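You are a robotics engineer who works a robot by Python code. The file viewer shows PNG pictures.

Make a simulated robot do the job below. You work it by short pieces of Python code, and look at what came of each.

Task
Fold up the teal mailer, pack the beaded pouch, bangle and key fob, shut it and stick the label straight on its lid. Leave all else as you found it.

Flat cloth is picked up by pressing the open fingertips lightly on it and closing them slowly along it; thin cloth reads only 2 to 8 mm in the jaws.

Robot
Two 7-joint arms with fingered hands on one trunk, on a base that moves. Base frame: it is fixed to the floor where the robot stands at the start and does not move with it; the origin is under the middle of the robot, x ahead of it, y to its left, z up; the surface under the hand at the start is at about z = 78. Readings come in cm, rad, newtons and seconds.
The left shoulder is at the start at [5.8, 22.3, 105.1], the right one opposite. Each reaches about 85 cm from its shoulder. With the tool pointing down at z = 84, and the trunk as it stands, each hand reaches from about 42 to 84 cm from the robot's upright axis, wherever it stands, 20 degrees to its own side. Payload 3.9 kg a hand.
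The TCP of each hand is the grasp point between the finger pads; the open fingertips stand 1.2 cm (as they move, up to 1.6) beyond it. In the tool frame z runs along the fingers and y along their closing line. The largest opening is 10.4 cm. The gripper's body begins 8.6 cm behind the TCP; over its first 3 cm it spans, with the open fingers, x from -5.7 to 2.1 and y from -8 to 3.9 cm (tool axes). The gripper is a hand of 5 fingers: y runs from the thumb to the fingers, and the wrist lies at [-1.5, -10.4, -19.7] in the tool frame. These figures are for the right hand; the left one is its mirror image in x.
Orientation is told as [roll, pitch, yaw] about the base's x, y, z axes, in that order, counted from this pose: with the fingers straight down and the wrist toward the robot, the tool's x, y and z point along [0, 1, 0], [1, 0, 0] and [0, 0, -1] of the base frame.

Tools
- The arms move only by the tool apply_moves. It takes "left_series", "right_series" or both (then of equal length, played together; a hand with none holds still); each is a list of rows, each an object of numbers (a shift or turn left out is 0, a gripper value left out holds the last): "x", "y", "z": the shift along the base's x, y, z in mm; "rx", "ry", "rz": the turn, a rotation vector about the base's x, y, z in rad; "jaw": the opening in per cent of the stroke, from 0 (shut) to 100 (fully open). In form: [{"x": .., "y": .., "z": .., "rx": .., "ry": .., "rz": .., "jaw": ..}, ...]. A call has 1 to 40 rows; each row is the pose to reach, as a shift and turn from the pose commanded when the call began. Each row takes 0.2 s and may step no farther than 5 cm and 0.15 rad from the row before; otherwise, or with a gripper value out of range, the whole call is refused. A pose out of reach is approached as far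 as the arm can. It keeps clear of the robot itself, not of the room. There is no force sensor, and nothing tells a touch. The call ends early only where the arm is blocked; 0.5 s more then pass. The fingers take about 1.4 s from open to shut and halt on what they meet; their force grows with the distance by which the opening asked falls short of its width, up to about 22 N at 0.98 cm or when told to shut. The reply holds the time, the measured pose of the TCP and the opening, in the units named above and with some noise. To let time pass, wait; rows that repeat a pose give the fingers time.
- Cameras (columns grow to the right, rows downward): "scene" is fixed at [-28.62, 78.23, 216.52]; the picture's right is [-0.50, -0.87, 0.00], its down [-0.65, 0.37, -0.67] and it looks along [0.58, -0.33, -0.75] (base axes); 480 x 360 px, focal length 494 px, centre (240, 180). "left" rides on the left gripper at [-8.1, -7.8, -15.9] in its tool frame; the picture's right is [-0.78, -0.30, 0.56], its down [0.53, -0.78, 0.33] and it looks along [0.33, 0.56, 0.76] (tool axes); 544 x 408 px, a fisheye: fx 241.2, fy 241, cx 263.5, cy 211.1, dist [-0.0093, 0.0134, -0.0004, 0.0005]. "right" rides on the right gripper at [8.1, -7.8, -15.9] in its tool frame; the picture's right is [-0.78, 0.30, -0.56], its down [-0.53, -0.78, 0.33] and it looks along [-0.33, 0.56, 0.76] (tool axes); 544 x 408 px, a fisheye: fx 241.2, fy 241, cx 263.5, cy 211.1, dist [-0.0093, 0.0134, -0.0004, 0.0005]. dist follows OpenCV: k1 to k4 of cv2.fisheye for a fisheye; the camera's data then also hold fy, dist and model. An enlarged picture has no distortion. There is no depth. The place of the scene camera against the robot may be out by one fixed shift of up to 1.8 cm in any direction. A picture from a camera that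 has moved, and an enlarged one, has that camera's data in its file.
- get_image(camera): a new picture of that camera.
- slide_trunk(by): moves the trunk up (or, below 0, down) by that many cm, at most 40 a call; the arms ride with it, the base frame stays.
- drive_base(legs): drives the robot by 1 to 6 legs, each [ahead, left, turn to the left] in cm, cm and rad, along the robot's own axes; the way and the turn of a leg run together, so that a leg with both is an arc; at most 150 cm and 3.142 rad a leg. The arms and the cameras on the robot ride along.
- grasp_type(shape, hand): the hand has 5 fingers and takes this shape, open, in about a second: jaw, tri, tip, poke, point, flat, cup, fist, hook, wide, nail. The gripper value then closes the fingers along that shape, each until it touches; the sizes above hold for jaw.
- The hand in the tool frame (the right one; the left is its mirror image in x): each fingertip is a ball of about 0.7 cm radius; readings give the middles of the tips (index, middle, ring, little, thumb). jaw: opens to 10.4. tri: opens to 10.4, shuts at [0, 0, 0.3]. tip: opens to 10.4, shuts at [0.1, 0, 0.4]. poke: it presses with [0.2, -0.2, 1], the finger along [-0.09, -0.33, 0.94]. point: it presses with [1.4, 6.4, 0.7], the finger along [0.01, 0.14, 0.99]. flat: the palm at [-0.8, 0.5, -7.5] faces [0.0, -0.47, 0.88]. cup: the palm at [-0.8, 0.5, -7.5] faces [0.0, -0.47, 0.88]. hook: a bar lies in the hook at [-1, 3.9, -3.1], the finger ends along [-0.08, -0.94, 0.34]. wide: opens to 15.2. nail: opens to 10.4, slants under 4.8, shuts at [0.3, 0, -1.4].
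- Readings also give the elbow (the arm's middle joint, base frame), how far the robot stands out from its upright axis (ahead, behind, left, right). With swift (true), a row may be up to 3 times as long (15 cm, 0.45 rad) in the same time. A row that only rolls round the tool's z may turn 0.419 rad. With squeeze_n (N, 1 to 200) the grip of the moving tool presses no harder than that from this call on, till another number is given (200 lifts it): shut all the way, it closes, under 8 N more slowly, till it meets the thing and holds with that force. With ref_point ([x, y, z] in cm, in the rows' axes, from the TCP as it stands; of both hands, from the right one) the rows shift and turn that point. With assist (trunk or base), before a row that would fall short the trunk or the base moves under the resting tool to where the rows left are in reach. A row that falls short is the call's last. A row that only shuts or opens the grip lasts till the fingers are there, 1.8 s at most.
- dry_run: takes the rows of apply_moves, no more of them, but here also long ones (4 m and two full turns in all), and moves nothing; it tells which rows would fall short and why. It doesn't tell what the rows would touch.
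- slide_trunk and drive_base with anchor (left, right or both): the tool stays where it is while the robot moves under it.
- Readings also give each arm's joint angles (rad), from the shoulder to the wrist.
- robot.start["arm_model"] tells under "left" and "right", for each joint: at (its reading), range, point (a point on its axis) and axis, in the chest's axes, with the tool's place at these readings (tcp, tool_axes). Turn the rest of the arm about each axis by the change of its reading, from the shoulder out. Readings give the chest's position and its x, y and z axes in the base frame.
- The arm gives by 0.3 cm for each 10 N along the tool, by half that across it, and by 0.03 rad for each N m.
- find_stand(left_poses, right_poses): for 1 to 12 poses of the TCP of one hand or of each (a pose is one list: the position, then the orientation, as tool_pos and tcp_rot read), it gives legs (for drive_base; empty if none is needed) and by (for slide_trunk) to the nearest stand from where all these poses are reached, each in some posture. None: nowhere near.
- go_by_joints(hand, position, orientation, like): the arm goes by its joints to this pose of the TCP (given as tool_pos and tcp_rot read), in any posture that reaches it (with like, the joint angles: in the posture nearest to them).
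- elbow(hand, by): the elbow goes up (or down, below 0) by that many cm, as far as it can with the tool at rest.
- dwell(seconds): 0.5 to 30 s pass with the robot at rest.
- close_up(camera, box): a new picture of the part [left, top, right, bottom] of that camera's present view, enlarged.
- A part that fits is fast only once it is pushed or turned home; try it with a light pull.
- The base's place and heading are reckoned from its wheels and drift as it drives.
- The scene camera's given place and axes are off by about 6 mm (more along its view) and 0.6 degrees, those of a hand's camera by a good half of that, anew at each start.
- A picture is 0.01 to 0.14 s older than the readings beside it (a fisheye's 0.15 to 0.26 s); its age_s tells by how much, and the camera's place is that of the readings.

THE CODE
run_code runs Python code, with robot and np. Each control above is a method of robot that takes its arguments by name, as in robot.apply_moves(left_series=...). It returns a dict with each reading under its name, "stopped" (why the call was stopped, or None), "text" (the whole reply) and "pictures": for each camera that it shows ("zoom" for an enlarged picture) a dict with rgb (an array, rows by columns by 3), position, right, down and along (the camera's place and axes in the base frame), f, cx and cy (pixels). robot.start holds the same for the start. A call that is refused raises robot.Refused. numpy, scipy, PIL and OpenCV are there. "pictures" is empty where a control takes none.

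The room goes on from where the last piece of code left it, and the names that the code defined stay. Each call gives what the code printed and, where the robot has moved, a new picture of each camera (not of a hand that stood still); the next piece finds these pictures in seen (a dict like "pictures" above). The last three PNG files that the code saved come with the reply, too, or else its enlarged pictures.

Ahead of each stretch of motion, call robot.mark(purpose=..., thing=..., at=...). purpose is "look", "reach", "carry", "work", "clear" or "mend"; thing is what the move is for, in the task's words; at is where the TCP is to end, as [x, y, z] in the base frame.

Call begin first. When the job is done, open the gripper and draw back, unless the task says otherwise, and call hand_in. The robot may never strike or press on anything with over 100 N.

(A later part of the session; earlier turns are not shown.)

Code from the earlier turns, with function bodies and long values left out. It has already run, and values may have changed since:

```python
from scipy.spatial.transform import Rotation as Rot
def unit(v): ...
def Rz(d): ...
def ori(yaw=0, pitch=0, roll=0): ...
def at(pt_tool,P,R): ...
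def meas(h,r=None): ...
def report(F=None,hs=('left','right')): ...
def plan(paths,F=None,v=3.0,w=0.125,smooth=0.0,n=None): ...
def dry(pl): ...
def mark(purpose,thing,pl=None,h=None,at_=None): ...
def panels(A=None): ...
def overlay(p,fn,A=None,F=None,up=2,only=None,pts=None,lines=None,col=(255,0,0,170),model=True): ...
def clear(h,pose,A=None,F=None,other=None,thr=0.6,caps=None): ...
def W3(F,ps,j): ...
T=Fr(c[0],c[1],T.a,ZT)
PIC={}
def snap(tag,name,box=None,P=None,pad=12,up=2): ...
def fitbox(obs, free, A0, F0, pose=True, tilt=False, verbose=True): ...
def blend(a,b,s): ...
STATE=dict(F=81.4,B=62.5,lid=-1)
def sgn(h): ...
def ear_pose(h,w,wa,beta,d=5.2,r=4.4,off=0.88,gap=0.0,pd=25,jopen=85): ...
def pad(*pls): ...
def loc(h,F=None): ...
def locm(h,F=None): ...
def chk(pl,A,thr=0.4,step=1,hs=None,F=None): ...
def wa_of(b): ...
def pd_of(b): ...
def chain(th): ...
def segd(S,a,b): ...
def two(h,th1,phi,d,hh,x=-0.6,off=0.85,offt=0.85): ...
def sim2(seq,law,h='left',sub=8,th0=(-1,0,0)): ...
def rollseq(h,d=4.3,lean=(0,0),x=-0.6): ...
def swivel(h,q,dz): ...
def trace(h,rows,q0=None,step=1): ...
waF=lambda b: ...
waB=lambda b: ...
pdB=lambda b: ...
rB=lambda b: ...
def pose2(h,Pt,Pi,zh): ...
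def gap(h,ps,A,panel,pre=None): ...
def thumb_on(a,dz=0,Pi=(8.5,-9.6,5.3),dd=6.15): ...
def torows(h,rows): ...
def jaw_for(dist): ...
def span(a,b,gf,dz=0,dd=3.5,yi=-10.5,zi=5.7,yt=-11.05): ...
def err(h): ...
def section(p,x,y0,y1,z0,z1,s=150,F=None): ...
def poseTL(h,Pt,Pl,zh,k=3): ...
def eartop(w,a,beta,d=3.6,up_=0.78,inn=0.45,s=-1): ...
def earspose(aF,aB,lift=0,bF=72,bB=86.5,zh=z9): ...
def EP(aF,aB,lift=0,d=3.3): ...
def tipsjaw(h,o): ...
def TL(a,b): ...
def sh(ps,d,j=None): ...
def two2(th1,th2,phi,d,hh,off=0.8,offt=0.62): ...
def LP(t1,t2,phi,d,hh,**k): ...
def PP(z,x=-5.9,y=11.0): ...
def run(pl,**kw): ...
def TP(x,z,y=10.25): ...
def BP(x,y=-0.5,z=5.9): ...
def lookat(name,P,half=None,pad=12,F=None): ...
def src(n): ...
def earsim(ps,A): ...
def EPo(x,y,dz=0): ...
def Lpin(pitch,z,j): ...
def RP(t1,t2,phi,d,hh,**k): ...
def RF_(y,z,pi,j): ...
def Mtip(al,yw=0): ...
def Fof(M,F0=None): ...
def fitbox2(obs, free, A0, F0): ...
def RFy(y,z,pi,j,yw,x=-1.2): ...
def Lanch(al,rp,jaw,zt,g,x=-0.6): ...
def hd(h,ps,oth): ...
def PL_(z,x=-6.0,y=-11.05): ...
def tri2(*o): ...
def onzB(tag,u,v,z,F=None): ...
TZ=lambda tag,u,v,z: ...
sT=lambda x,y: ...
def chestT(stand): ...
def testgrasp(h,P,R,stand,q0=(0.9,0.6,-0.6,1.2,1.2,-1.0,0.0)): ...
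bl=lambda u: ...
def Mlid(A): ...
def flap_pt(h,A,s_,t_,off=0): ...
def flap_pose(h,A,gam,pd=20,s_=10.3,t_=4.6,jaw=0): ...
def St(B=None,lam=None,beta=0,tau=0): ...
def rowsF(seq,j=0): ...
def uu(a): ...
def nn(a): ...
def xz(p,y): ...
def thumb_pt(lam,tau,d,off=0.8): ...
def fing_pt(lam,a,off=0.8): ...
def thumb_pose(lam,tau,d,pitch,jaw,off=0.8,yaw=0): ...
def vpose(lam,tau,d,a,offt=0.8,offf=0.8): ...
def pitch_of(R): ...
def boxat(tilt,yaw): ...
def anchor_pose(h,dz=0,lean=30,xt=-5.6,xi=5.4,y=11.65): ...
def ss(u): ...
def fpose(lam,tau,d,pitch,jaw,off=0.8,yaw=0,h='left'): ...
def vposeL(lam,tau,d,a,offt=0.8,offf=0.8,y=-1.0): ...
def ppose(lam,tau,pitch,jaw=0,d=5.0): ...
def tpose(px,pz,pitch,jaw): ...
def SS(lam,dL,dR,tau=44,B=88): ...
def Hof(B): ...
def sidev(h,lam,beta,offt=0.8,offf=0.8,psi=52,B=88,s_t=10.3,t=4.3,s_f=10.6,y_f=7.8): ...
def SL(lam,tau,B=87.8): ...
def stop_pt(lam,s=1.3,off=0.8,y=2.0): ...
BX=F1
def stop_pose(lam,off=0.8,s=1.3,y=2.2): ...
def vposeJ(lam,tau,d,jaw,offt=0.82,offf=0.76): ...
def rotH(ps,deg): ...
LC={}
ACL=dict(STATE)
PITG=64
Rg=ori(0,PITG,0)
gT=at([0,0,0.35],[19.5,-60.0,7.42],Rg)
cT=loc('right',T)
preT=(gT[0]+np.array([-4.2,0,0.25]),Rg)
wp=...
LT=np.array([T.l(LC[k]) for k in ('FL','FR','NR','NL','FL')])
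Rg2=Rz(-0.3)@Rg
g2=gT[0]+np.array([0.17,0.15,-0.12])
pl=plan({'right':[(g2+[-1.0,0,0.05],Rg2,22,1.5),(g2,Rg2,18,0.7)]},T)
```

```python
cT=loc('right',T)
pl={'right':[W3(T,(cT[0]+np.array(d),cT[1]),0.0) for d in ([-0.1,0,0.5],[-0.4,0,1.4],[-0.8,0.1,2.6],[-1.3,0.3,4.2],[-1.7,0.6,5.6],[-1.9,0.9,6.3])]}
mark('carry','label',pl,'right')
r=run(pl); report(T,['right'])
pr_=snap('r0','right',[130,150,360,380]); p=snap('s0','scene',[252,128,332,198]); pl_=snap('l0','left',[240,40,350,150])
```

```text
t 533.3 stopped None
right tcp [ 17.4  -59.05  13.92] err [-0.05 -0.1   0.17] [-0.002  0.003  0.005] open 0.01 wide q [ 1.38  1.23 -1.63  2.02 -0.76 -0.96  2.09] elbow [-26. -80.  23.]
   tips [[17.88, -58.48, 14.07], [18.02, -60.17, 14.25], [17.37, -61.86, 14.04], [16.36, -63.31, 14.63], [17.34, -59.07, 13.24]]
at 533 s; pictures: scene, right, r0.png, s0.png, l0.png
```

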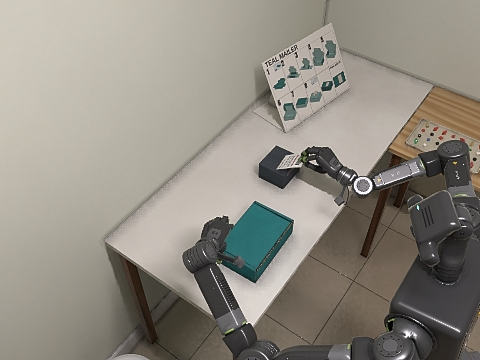

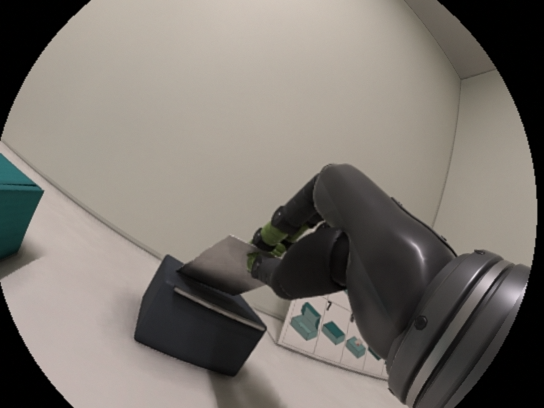

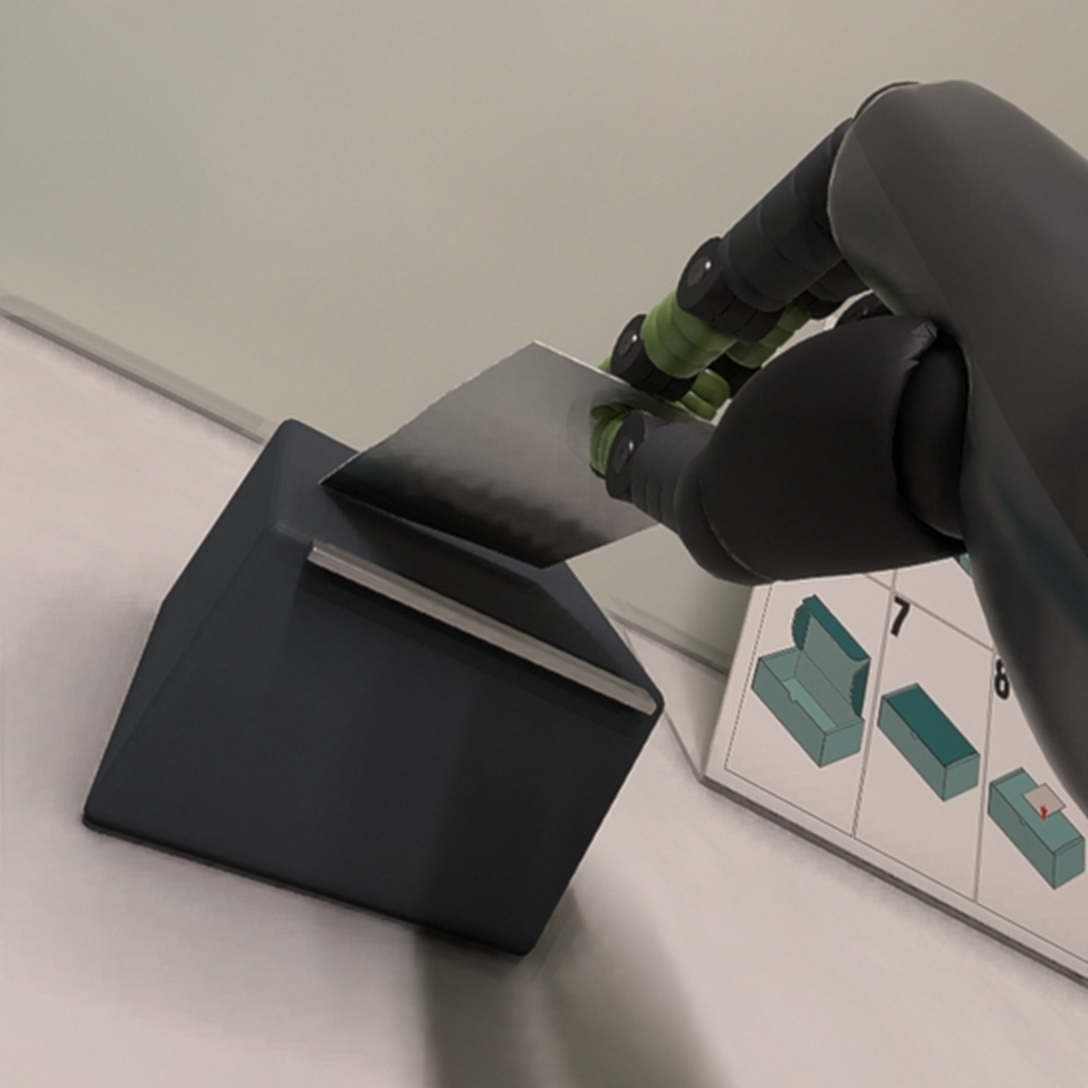

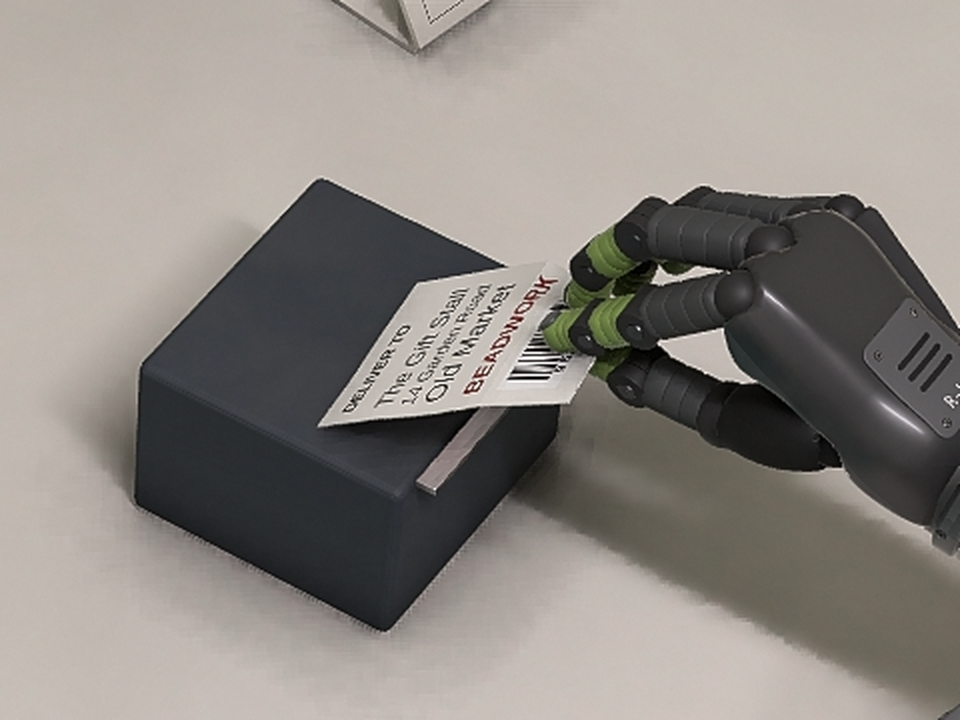

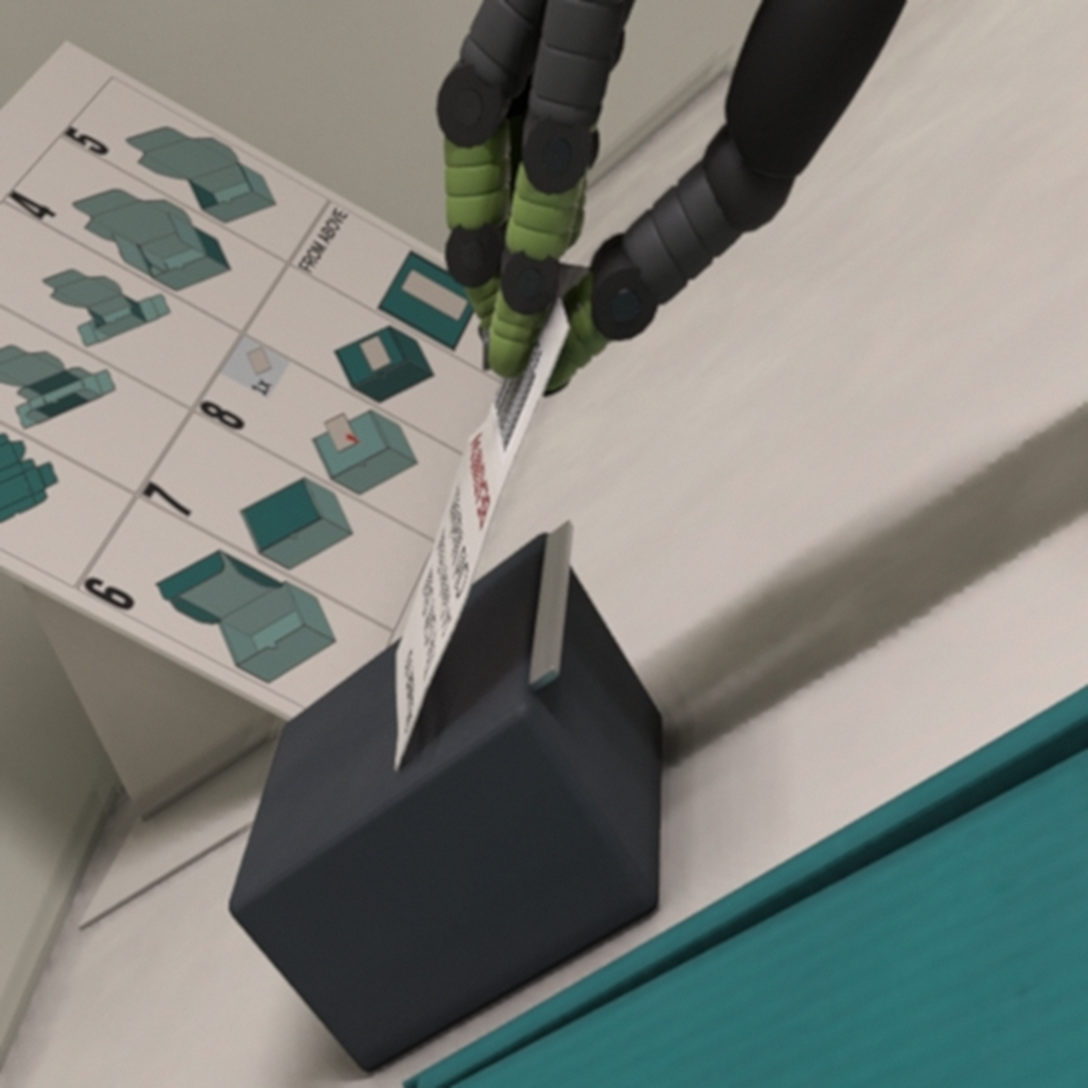

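```python
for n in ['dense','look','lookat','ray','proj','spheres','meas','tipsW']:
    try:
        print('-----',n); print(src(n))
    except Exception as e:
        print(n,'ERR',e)
report(T)
snap('s0','scene',[200,110,360,300])
snap('r0','right')
snap('l0','left')
```

```text
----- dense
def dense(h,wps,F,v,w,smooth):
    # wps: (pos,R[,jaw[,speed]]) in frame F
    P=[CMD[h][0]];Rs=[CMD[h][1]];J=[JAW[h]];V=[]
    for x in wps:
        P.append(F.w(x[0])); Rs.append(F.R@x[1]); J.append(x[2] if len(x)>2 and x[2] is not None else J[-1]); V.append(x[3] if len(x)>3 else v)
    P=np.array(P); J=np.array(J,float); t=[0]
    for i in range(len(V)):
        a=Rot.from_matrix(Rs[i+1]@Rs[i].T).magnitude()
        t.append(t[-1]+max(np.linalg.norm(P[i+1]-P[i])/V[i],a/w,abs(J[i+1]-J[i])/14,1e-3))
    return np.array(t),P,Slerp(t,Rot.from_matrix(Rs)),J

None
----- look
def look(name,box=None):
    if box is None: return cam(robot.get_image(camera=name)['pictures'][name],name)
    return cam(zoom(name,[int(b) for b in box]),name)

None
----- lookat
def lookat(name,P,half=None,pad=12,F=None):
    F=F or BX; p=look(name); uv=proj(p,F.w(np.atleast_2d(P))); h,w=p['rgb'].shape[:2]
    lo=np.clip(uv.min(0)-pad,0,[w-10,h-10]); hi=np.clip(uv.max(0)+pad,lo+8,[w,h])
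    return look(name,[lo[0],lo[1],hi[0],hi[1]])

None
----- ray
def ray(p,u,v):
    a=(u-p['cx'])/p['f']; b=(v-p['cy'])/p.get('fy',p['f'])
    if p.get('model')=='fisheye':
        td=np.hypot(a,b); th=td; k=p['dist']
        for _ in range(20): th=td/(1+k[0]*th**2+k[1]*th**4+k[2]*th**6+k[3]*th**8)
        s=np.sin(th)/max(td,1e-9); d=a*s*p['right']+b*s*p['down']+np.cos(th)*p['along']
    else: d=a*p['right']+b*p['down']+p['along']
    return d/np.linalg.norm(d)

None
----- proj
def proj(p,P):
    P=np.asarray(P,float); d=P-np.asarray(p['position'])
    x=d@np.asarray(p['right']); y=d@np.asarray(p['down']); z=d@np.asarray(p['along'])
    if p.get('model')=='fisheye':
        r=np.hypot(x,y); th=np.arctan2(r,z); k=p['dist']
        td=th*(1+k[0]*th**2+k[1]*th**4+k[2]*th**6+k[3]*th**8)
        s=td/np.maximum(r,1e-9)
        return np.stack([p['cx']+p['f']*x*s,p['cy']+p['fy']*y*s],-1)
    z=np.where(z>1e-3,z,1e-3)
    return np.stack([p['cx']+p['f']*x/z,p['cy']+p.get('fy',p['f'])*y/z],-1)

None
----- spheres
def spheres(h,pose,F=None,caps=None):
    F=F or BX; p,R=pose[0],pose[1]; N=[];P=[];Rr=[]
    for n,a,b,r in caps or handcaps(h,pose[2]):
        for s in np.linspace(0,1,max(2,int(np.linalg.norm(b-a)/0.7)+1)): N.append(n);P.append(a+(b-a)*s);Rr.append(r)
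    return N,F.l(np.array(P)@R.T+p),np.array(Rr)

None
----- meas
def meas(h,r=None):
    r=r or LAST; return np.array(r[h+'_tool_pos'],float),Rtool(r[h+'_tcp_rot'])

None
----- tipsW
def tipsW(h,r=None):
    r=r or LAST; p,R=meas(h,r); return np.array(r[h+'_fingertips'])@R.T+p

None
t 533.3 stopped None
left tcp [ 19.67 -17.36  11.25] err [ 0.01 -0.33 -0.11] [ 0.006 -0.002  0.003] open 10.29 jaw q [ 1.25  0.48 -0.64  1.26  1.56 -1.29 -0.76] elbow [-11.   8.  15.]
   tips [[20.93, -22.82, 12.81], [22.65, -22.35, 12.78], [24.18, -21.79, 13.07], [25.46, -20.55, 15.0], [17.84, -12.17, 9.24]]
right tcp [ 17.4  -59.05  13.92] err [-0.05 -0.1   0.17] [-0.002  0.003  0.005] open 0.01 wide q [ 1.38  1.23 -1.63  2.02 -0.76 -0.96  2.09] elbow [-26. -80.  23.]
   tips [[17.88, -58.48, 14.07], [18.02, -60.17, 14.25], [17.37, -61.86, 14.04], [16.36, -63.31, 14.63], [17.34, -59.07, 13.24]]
at 533 s; pictures: s0.png, r0.png, l0.png
```

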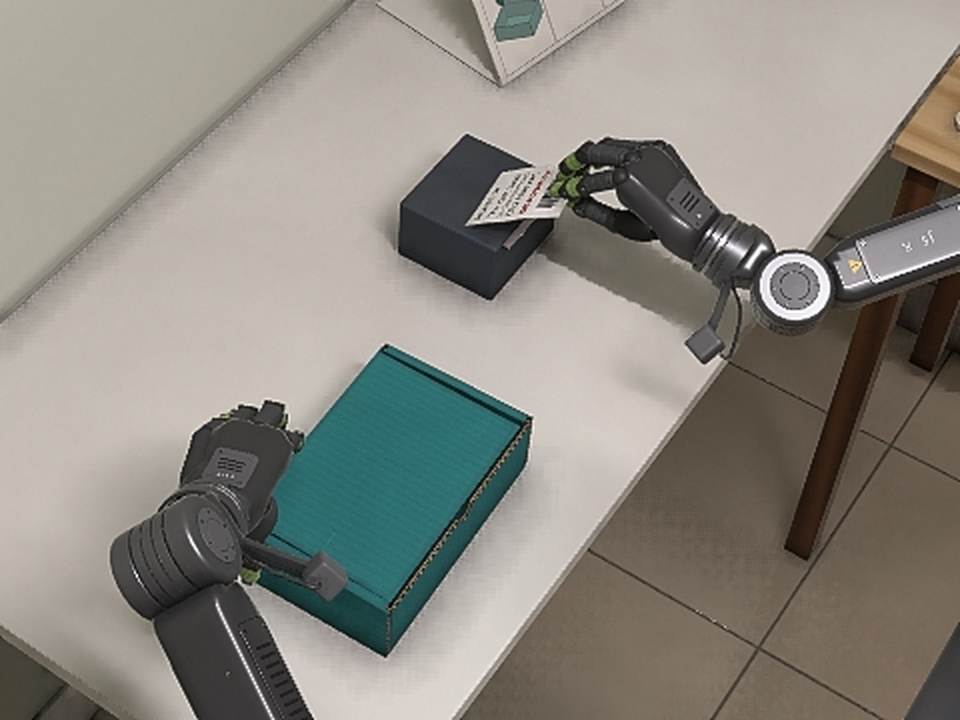

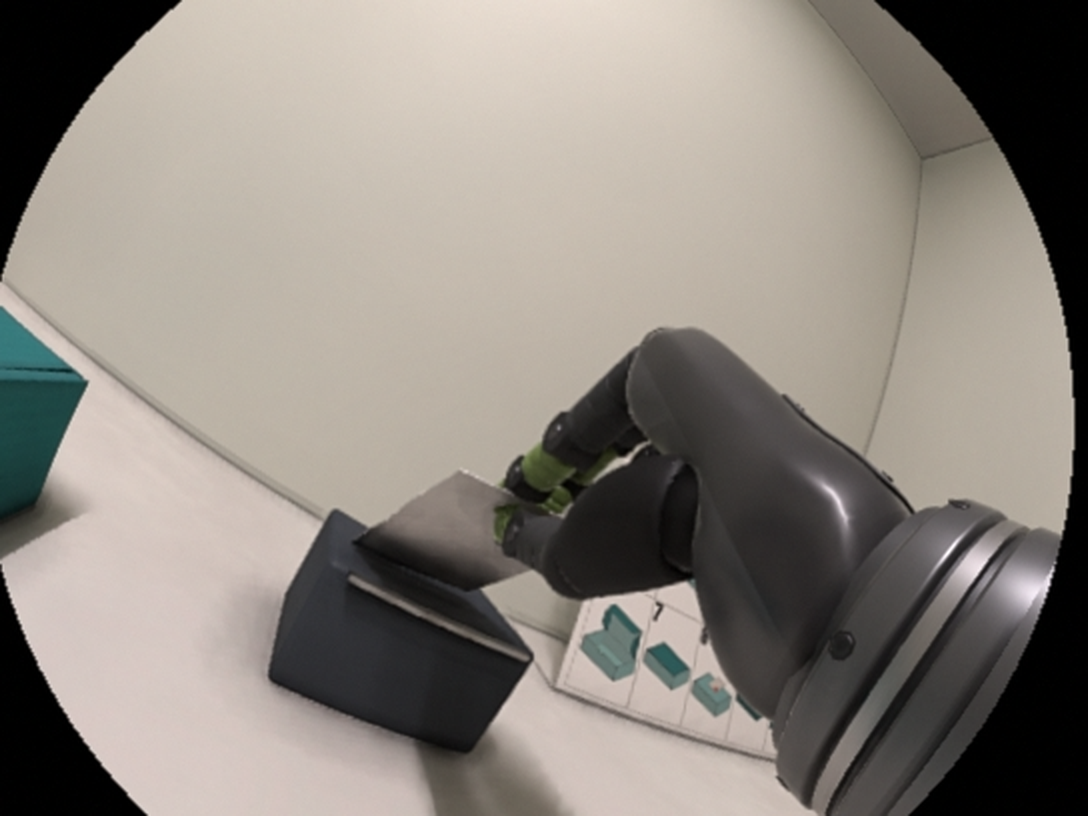

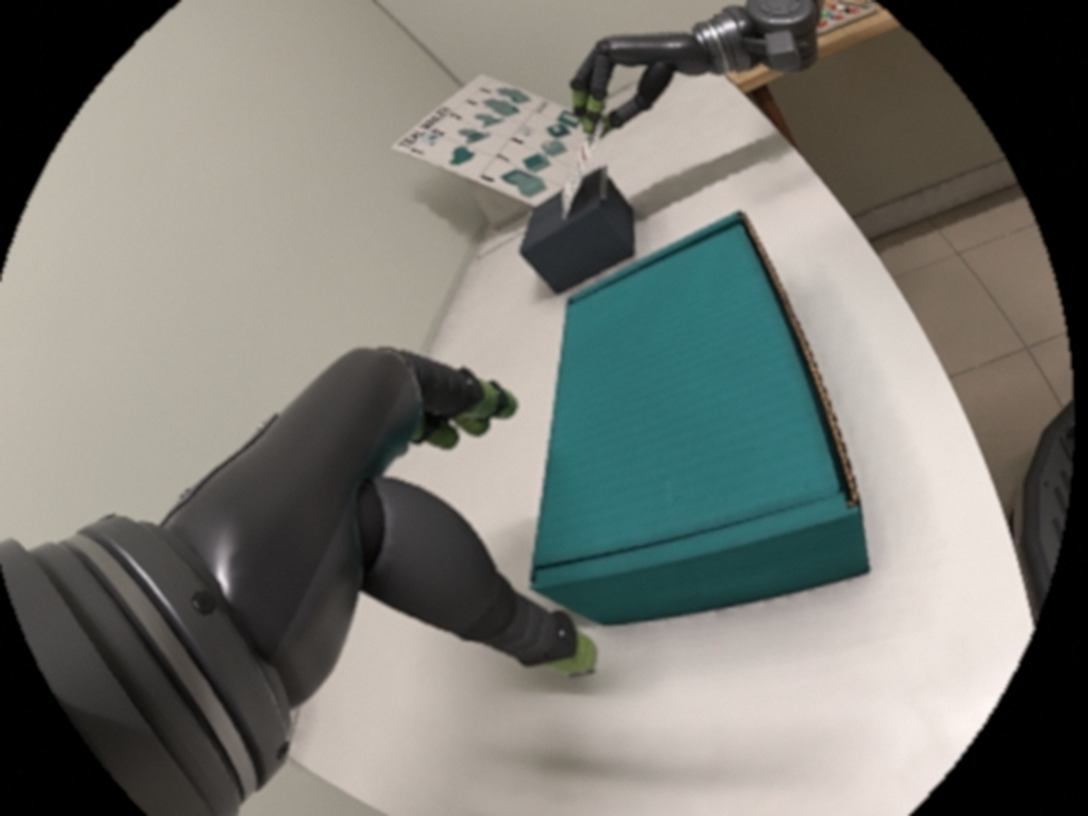

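```python
snap('s0','scene',[262,140,310,180])
snap('r0','right',[160,215,290,312])
snap('l0','left',[255,40,335,120])
```

```text
at 533 s; pictures: s0.png, r0.png, l0.png
```

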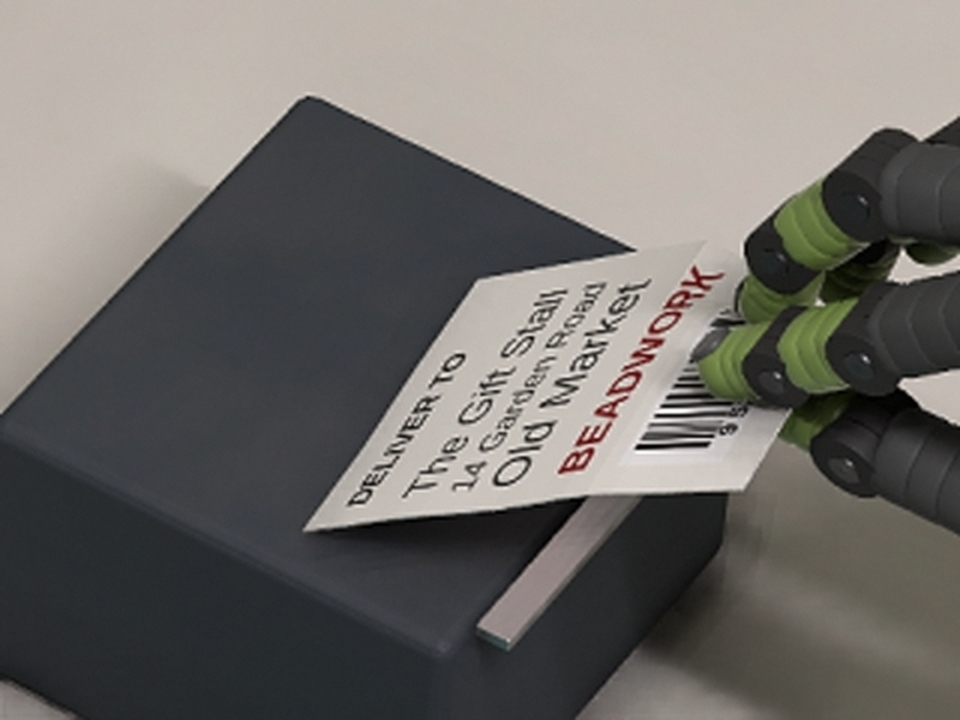

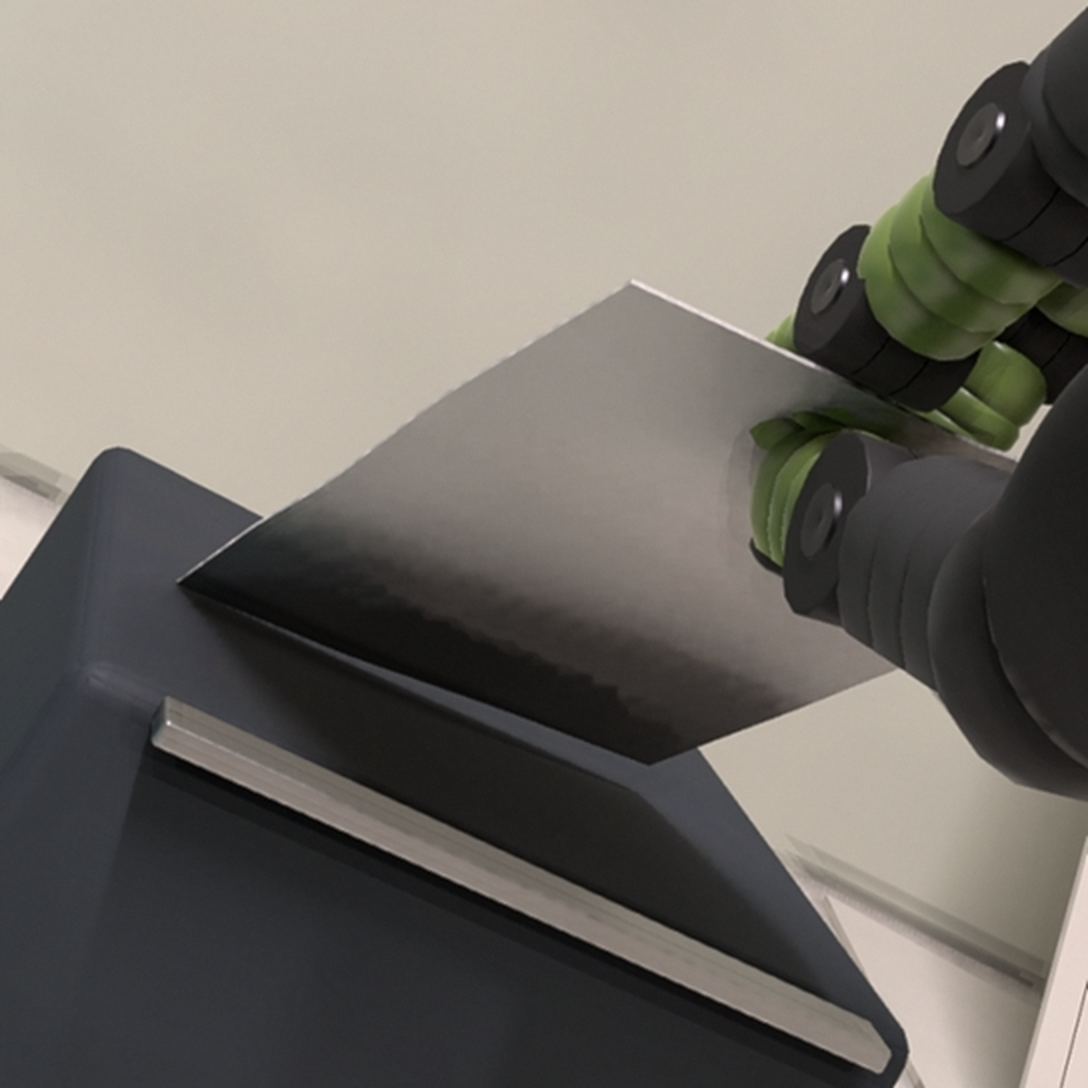

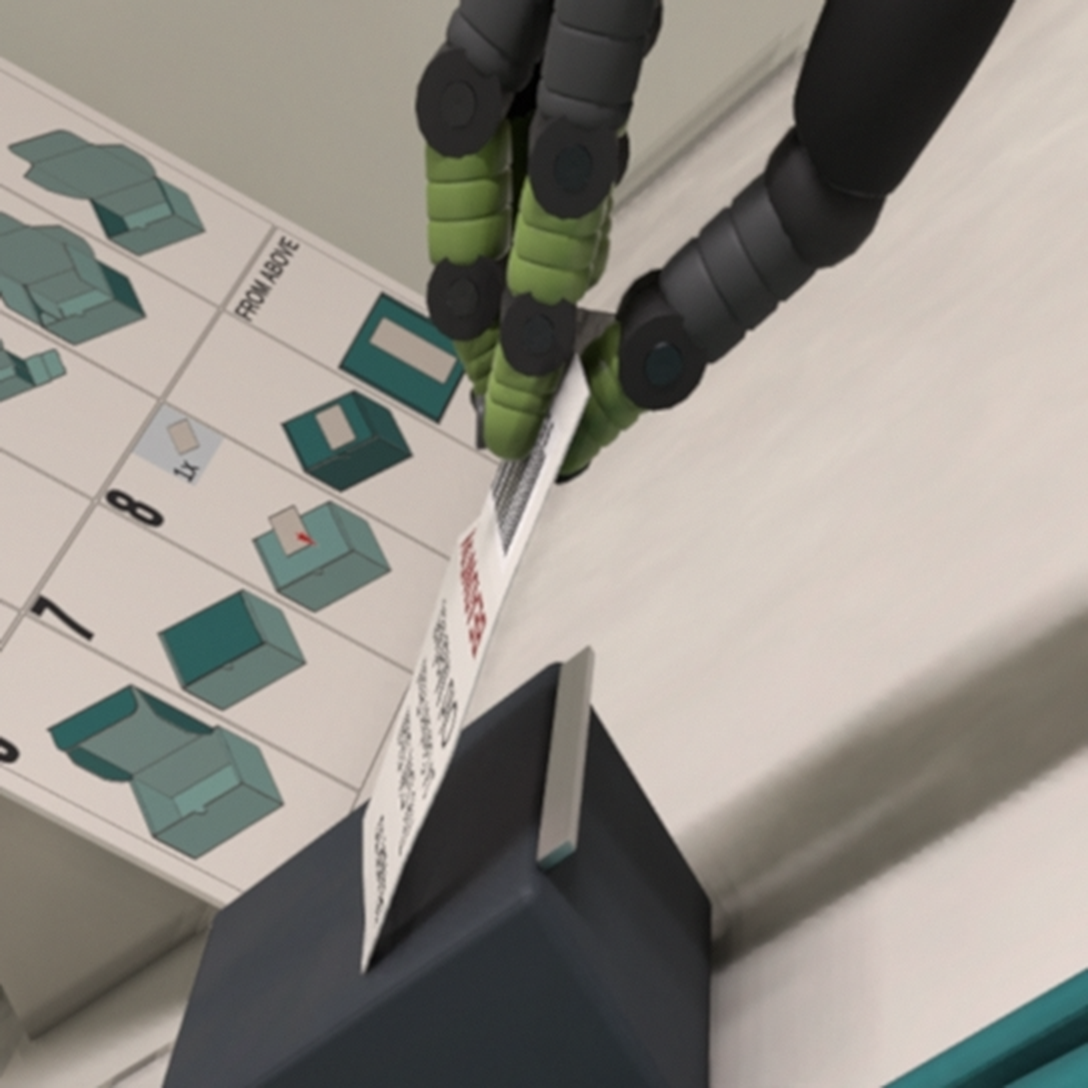

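```python
O={'FL':[('s0',304,529),('r0',178,581),('l0',365,973)],'FR':[('s0',478,280),('r0',651,765),('l0',364,812)],'NL':[('s0',745,490),('r0',632,281),('l0',577,355)]}
pm,Rm=meas('right'); X={}
for k,o in O.items():
    x,e=tri2(*o); X[k]=x; print(k,T.l(x).round(2),e,'tool',(Rm.T@(x-pm)).round(2))
    x,e=tri2(*o[:2]); print('   s+r',T.l(x).round(2),e)
print(np.linalg.norm(X['FL']-X['FR']),np.linalg.norm(X['FL']-X['NL']))
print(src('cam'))
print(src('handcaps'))
```

```text
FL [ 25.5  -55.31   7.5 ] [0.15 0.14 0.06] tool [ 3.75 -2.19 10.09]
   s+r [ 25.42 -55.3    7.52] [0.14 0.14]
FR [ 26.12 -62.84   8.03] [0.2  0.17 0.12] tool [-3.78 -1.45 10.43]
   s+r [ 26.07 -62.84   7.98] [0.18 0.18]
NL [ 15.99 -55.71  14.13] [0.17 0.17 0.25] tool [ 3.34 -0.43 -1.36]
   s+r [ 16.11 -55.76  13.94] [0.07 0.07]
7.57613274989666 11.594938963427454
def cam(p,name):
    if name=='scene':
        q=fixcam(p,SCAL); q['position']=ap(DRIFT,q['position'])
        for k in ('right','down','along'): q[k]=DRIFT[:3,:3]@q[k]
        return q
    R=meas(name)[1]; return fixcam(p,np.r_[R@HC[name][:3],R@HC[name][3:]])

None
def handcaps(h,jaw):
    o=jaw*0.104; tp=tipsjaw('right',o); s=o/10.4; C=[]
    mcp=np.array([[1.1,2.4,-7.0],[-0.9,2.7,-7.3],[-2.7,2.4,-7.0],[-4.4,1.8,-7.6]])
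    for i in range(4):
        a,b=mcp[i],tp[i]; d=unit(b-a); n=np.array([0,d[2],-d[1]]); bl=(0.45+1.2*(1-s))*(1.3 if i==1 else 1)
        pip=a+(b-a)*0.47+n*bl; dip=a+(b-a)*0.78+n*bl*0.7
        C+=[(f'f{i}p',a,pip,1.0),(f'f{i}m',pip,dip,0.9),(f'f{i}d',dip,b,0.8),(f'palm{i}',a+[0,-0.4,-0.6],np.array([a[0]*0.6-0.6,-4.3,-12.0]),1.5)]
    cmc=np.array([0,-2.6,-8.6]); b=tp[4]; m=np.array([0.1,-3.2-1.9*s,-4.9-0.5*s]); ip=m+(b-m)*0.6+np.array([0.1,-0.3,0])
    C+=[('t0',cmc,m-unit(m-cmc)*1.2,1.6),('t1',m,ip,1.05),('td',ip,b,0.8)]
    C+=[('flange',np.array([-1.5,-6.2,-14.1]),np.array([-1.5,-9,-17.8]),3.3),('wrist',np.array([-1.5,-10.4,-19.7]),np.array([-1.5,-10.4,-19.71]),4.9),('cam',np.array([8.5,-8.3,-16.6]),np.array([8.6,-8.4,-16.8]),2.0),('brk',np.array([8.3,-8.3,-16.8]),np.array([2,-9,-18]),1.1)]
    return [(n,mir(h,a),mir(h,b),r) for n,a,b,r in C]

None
at 533 s; pictures: none, as the robot has not moved
```

```python
p=snap('s1','scene',[210,195,310,295]); 
p2=snap('l1','left',[250,90,450,320])
overlay(p2,'l1o.png',ACL,BX,only=['oL','oR','lid','front','back'])
print({n:np.round(Q,2).tolist() for n,Q in panels(ACL).items() if n in('oL','oR','lid')}); print(list(panels(ACL)))
```

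```text
{'lid': [[7.62, -10.55, 7.25], [7.62, 10.55, 7.25], [-6.87, 10.55, 7.0], [-6.87, -10.55, 7.0]], 'oL': [[-7.65, 11.55, 0.1], [7.65, 11.55, 0.1], [7.65, 11.55, 7.4], [-7.65, 11.55, 7.4]], 'oR': [[-7.65, -11.55, 0.1], [7.65, -11.55, 0.1], [7.65, -11.55, 7.4], [-7.65, -11.55, 7.4]]}
['base', 'F', 'B', 'lid', 'tuck', 'eFL', 'eBL', 'dL', 'oL', 'sL', 'iL', 'slotL-1', 'slotL1', 'eFR', 'eBR', 'dR', 'oR', 'sR', 'iR', 'slotR-1', 'slotR1']
at 533 s; pictures: s1.png, l1.png, l1o.png
```

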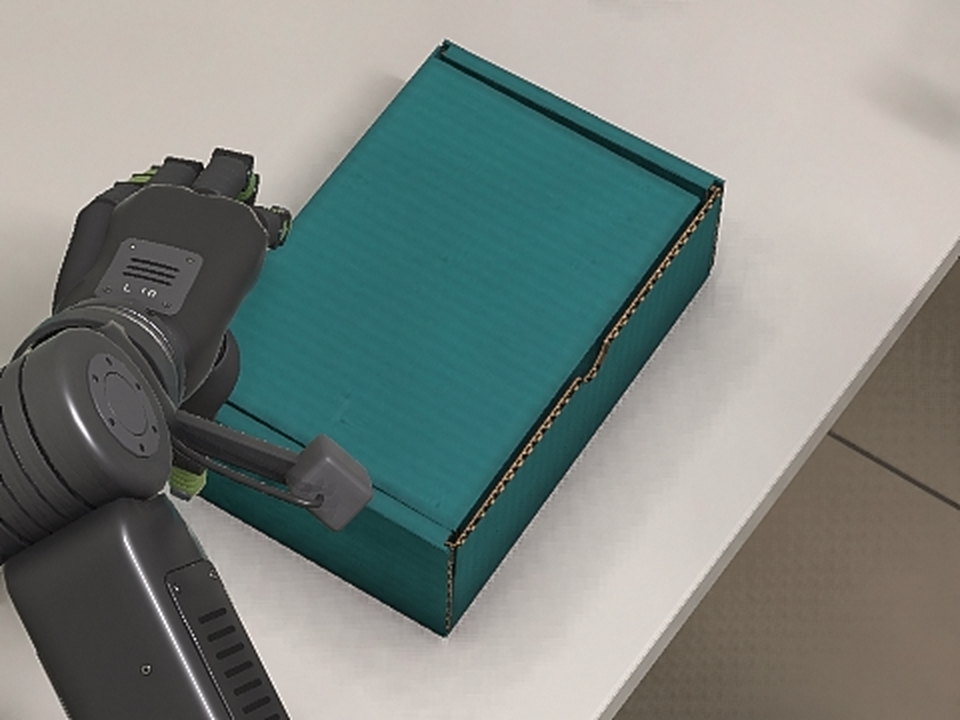

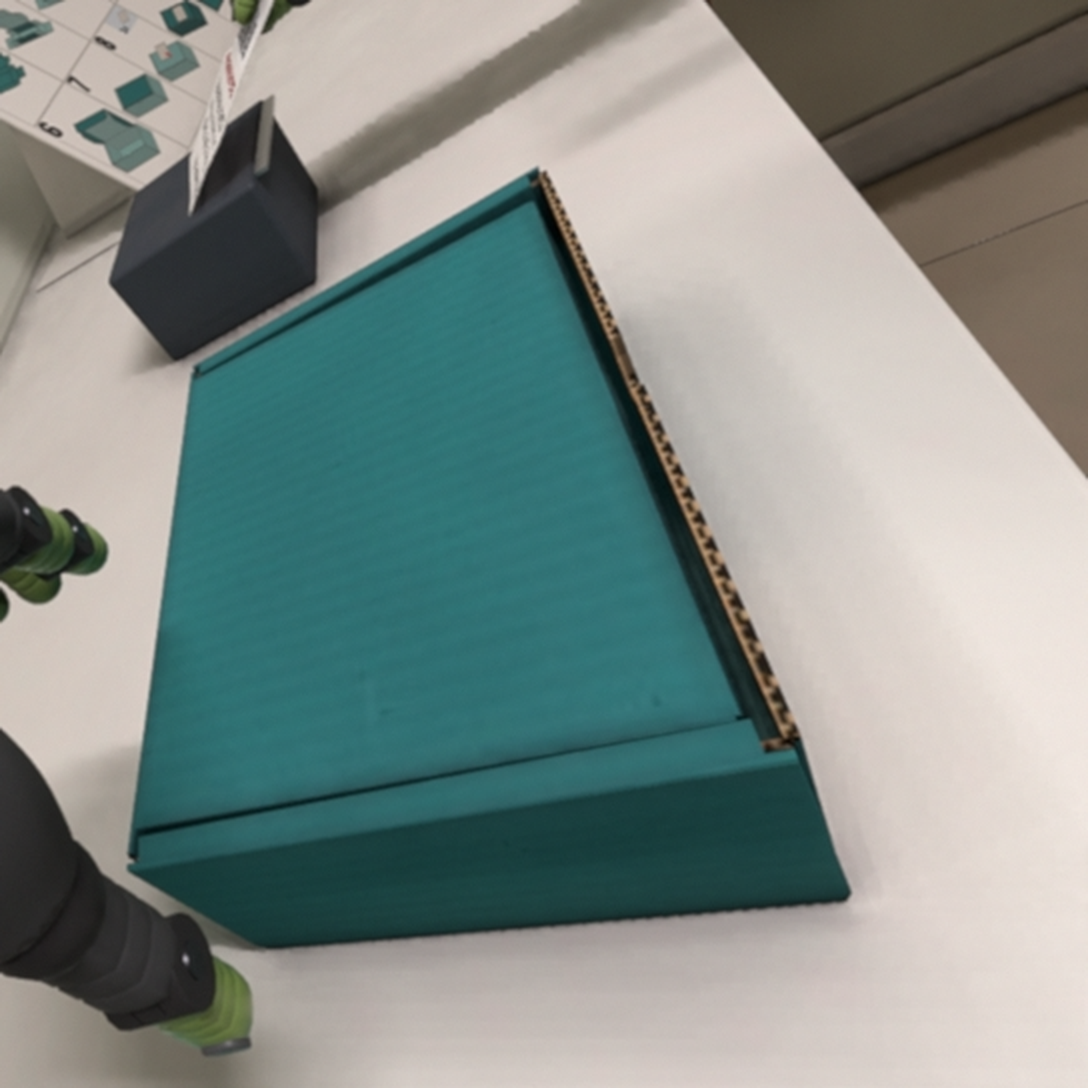

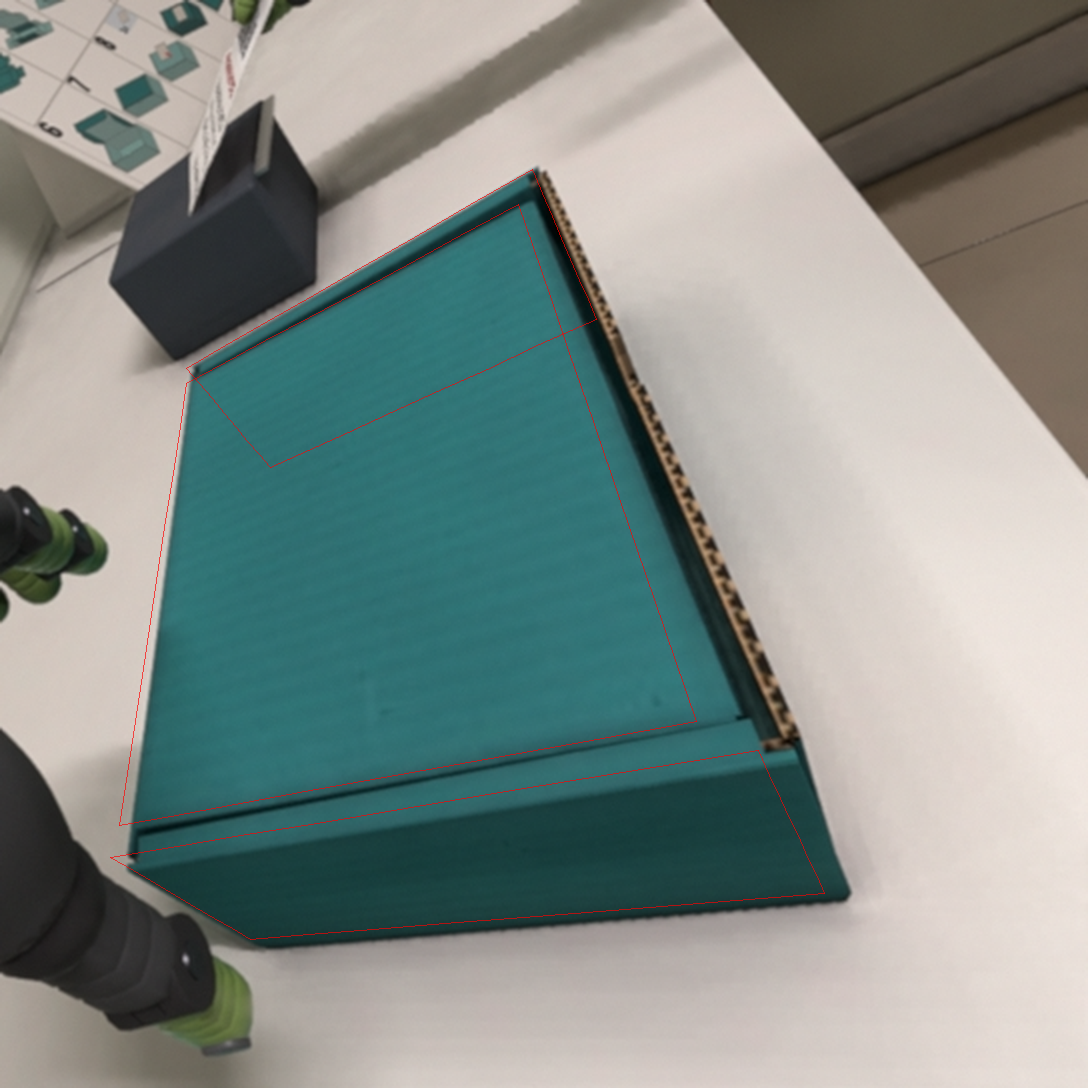

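```python
obs=[('s1','oR',3,723,182),('s1','oR',2,446,40),('s1','oL',3,447,547),('s1','oL',0,446,636),('s1','oR',0,712,273),
     ('l1','oR',3,539,168),('l1','oR',2,193,366),('l1','oL',2,127,867),('l1','oL',3,796,752),('l1','oL',0,850,897),('l1','oL',1,262,947)]
_,Fs=fitbox(obs[:5],[],ACL,BX); _,Fl=fitbox(obs[5:],[],ACL,BX); _,Fn=fitbox(obs,[],ACL,BX)
Q=panels(ACL); print(ACL)
for n in ('tuck','dL','F'): print(n,np.round(Q[n],2).tolist())
x,e=tri2(('s1',700,199),('l1',533,203)); print('lid front right',Fn.l(x).round(2),e)
x,e=tri2(('s1',446,534),('l1',740,716)); print('lid front left',Fn.l(x).round(2),e)
x,e=tri2(('s1',438,58),('l1',195,378)); print('lid back right',Fn.l(x).round(2),e)
```

```text
s1 oR 3 0.06;  s1 oR 2 0.18;  s1 oL 3 0.05;  s1 oL 0 0.04;  s1 oR 0 0.13;
pose in T [ 15.56 -27.77  -0.09] 1.7 tilt [-0.  0.] {}
  l1 oR 3 0.11;  l1 oR 2 0.14;  l1 oL 2 0.15;  l1 oL 3 0.01;  l1 oL 0 0.08;  l1 oL 1 0.03;
pose in T [ 15.36 -27.74  -0.09] 2.0 tilt [-0. -0.] {}
  s1 oR 3 0.13;  s1 oR 2 0.12;  s1 oL 3 0.2;  s1 oL 0 0.11;  s1 oR 0 0.19;  l1 oR 3 0.03;  l1 oR 2 0.2;  l1 oL 2 0.22;  l1 oL 3 0.11;  l1 oL 0 0.03;  l1 oL 1 0.07;
pose in T [ 15.45 -27.75  -0.09] 1.9 tilt [-0.  0.] {}
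{'F': 89, 'B': 89, 'lid': 92, 'eFL': 90, 'eBL': 90, 'oL': 90, 'sL': 82, 'iL': 98, 'eFR': 90, 'eBR': 90, 'dL': 88, 'dR': 88, 'oR': 90, 'sR': 85, 'iR': 95, 'tuck': 87}
tuck [[-6.87, -10.05, 7.0], [-6.87, 10.05, 7.0], [-7.03, 10.05, 2.55], [-7.08, 9.5, 1.05], [-7.1, 8.1, 0.45], [-7.1, -8.1, 0.45], [-7.08, -9.5, 1.05], [-7.03, -10.05, 2.55]]
dL [[7.47, 10.55, 7.25], [7.29, 10.59, 6.09], [6.42, 10.64, 4.58], [4.35, 10.71, 2.74], [1.48, 10.77, 0.94], [-3.92, 10.77, 0.85], [-6.17, 10.55, 7.01]]
F [[-7.5, -11.3, 0.1], [-7.5, 11.3, 0.1], [-7.62, 11.3, 7.25], [-7.62, 1.1, 7.25], [-7.61, 0.0, 6.15], [-7.62, -1.1, 7.25], [-7.62, -11.3, 7.25]]
lid front right [ -7.03 -10.41   6.94] [0.04 0.04]
lid front left [-7.22 11.19  7.98] [0.16 0.16]
lid back right [  7.16 -10.31   7.55] [0.02 0.02]
at 533 s; pictures: none, as the robot has not moved
```

```python
BX=Fn; print(BX.o, np.degrees(BX.a))
e=unit(np.array([7.53,-0.74,-0.34])); ax=np.cross(e,[1,0,0]); Rc=Rot.from_rotvec(unit(ax)*np.arcsin(np.linalg.norm(ax))).as_matrix()
print(Rot.from_matrix(Rc).as_rotvec(degrees=True))
p0,R0_=loc('right'); print(p0)
Rh=ori(0,73,0)@Rc
LT={'FL':np.array([3.75,-2.19,10.09]),'FR':np.array([-3.78,-1.45,10.43]),'NL':np.array([3.34,-0.43,-1.36])}
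fm=(LT['FL']+LT['FR'])/2
ph,_=at(fm,[5.8,-1.9,10.0],Rh); print(ph,{k:(ph+Rh@v).round(2) for k,v in LT.items()})
Rmid=blend((p0,R0_),(ph,Rh),0.35)[1]
pl=plan({'right':[(p0+[-0.7,0.6,3.2],Rmid,0,1.3),(np.array([-1.5,-22,17.6]),blend((p0,R0_),(ph,Rh),0.7)[1],0,2.4),(ph+[0,-5,1.2],Rh,0,2.4),(ph,Rh,0,1.5)]},BX,smooth=1.0)
print(len(pl['right'])); chk(pl,ACL); trace('right',pl['right'],step=4)
for x in pl['right'][::2]: print(BX.l(x[0]).round(1),BX.l(x[0]+x[1]@LT['FL']).round(1))
print(dry(pl))
```

```text
[50.751 28.712 78.03 ] 26.593831390584878
[ 0.    -2.577  5.609]
[  0.978 -31.254  13.843]
[-3.468 -1.602 14.753] {'FL': array([ 5.8 ,  1.89, 10.  ]), 'FR': array([ 5.8 , -5.69, 10.  ]), 'NL': array([-4.65,  1.82, 15.01])}
18
0 0.0 [ 1.36  1.22 -1.59  2.02 -0.75 -0.97  2.08] el [-43. -51.  22.] wr [-22. -32.  14.] 37.0
4 0.0 [ 1.27  1.13 -1.47  2.13 -0.73 -1.12  1.94] el [-41. -50.  20.] wr [-23. -27.  15.] 34.0
8 0.0 [ 1.16  0.87 -1.4   2.17 -0.78 -1.34  1.74] el [-36. -45.  15.] wr [-24. -17.  14.] 33.0
12 0.0 [ 1.04  0.57 -1.35  2.1  -0.92 -1.45  1.56] el [-32. -38.   9.] wr [-25.  -8.  12.] 35.0
16 0.0 [ 0.94  0.34 -1.29  1.97 -1.04 -1.42  1.46] el [-32. -31.   5.] wr [-25.  -2.  11.] 38.0
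17 0.0 [ 0.91  0.32 -1.27  1.95 -1.06 -1.41  1.45] el [-32. -30.   4.] wr [-25.  -1.  10.] 39.0
[  0.8 -31.1  14.5] [  9.2 -27.7   8.2]
[  0.3 -30.2  16.6] [  8.9 -26.8  10.7]
[ -0.6 -26.5  17.3] [  8.2 -23.   11.7]
[ -1.4 -22.1  17.5] [  7.5 -18.6  12.2]
[ -2.1 -17.6  17.1] [  7.  -14.1  12. ]
[ -2.6 -13.1  16.6] [ 6.5 -9.6 11.7]
[-3.2 -8.6 16.2] [ 6.  -5.1 11.3]
[-3.5 -5.1 15.6] [ 5.8 -1.6 10.8]
[-3.5 -2.3 14.9] [ 5.8  1.2 10.2]
dry 18 every row is in reach
right fingertips at the last pose, as now bent (base frame): [[48.5, 26.3, 93.1], [49.2, 24.7, 93.3], [49.3, 23.0, 92.8], [48.9, 21.3, 93.1], [48.2, 25.6, 92.2]]
{'stopped': None, 'text': 'every row is in reach\nright fingertips at the last pose, as now bent (base frame): [[48.5, 26.3, 93.1], [49.2, 24.7, 93.3], [49.3, 23.0, 92.8], [48.9, 21.3, 93.1], [48.2, 25.6, 92.2]]', 'every row is in reach': '', 'right fingertips at the last pose, as now bent (base frame)': [[48.5, 26.3, 93.1], [49.2, 24.7, 93.3], [49.3, 23.0, 92.8], [48.9, 21.3, 93.1], [48.2, 25.6, 92.2]], 'pictures': {}}
at 533 s; pictures: scene
```

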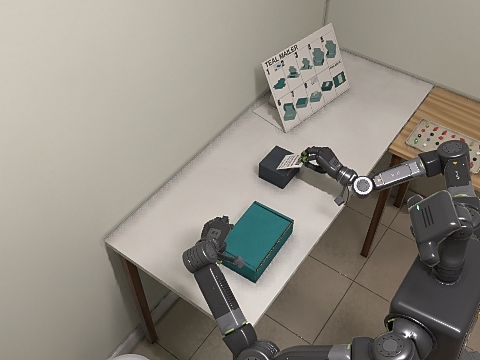

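```python
mark('carry','label',pl,'right'); run(pl); report(BX)
snap('s0','scene',[225,205,305,285])
Pl=[[6.5,2.5,8],[6.5,-6.5,8],[-6,2.5,16],[-6,-6.5,16],[6.5,2.5,11]]
snap('r0','right',P=Pl,pad=14); snap('l0','left',P=Pl,pad=14)
```

```text
t 538.1 stopped None
left tcp [ 4.67 10.39 11.33] err [ 0.11 -0.18 -0.12] [0.003 0.002 0.002] open 10.29 jaw q [ 1.25  0.48 -0.64  1.27  1.56 -1.29 -0.75] elbow [-25.  37.  15.]
   tips [[5.75, 4.89, 12.9], [7.49, 5.3, 12.86], [9.04, 5.82, 13.14], [10.37, 7.01, 15.06], [3.01, 15.63, 9.31]]
right tcp [-3.69 -1.85 14.87] err [-0.22 -0.24  0.12] [-0.008  0.003  0.005] open 0.01 wide q [ 1.29  0.37 -1.66  1.99 -0.83 -1.72  1.66] elbow [-26. -32.  14.]
   tips [[-3.21, -1.32, 15.13], [-3.34, -3.02, 15.26], [-3.93, -4.65, 14.78], [-5.11, -6.05, 15.09], [-3.63, -1.78, 14.14]]
at 538 s; pictures: scene, right, s0.png, r0.png, l0.png
```

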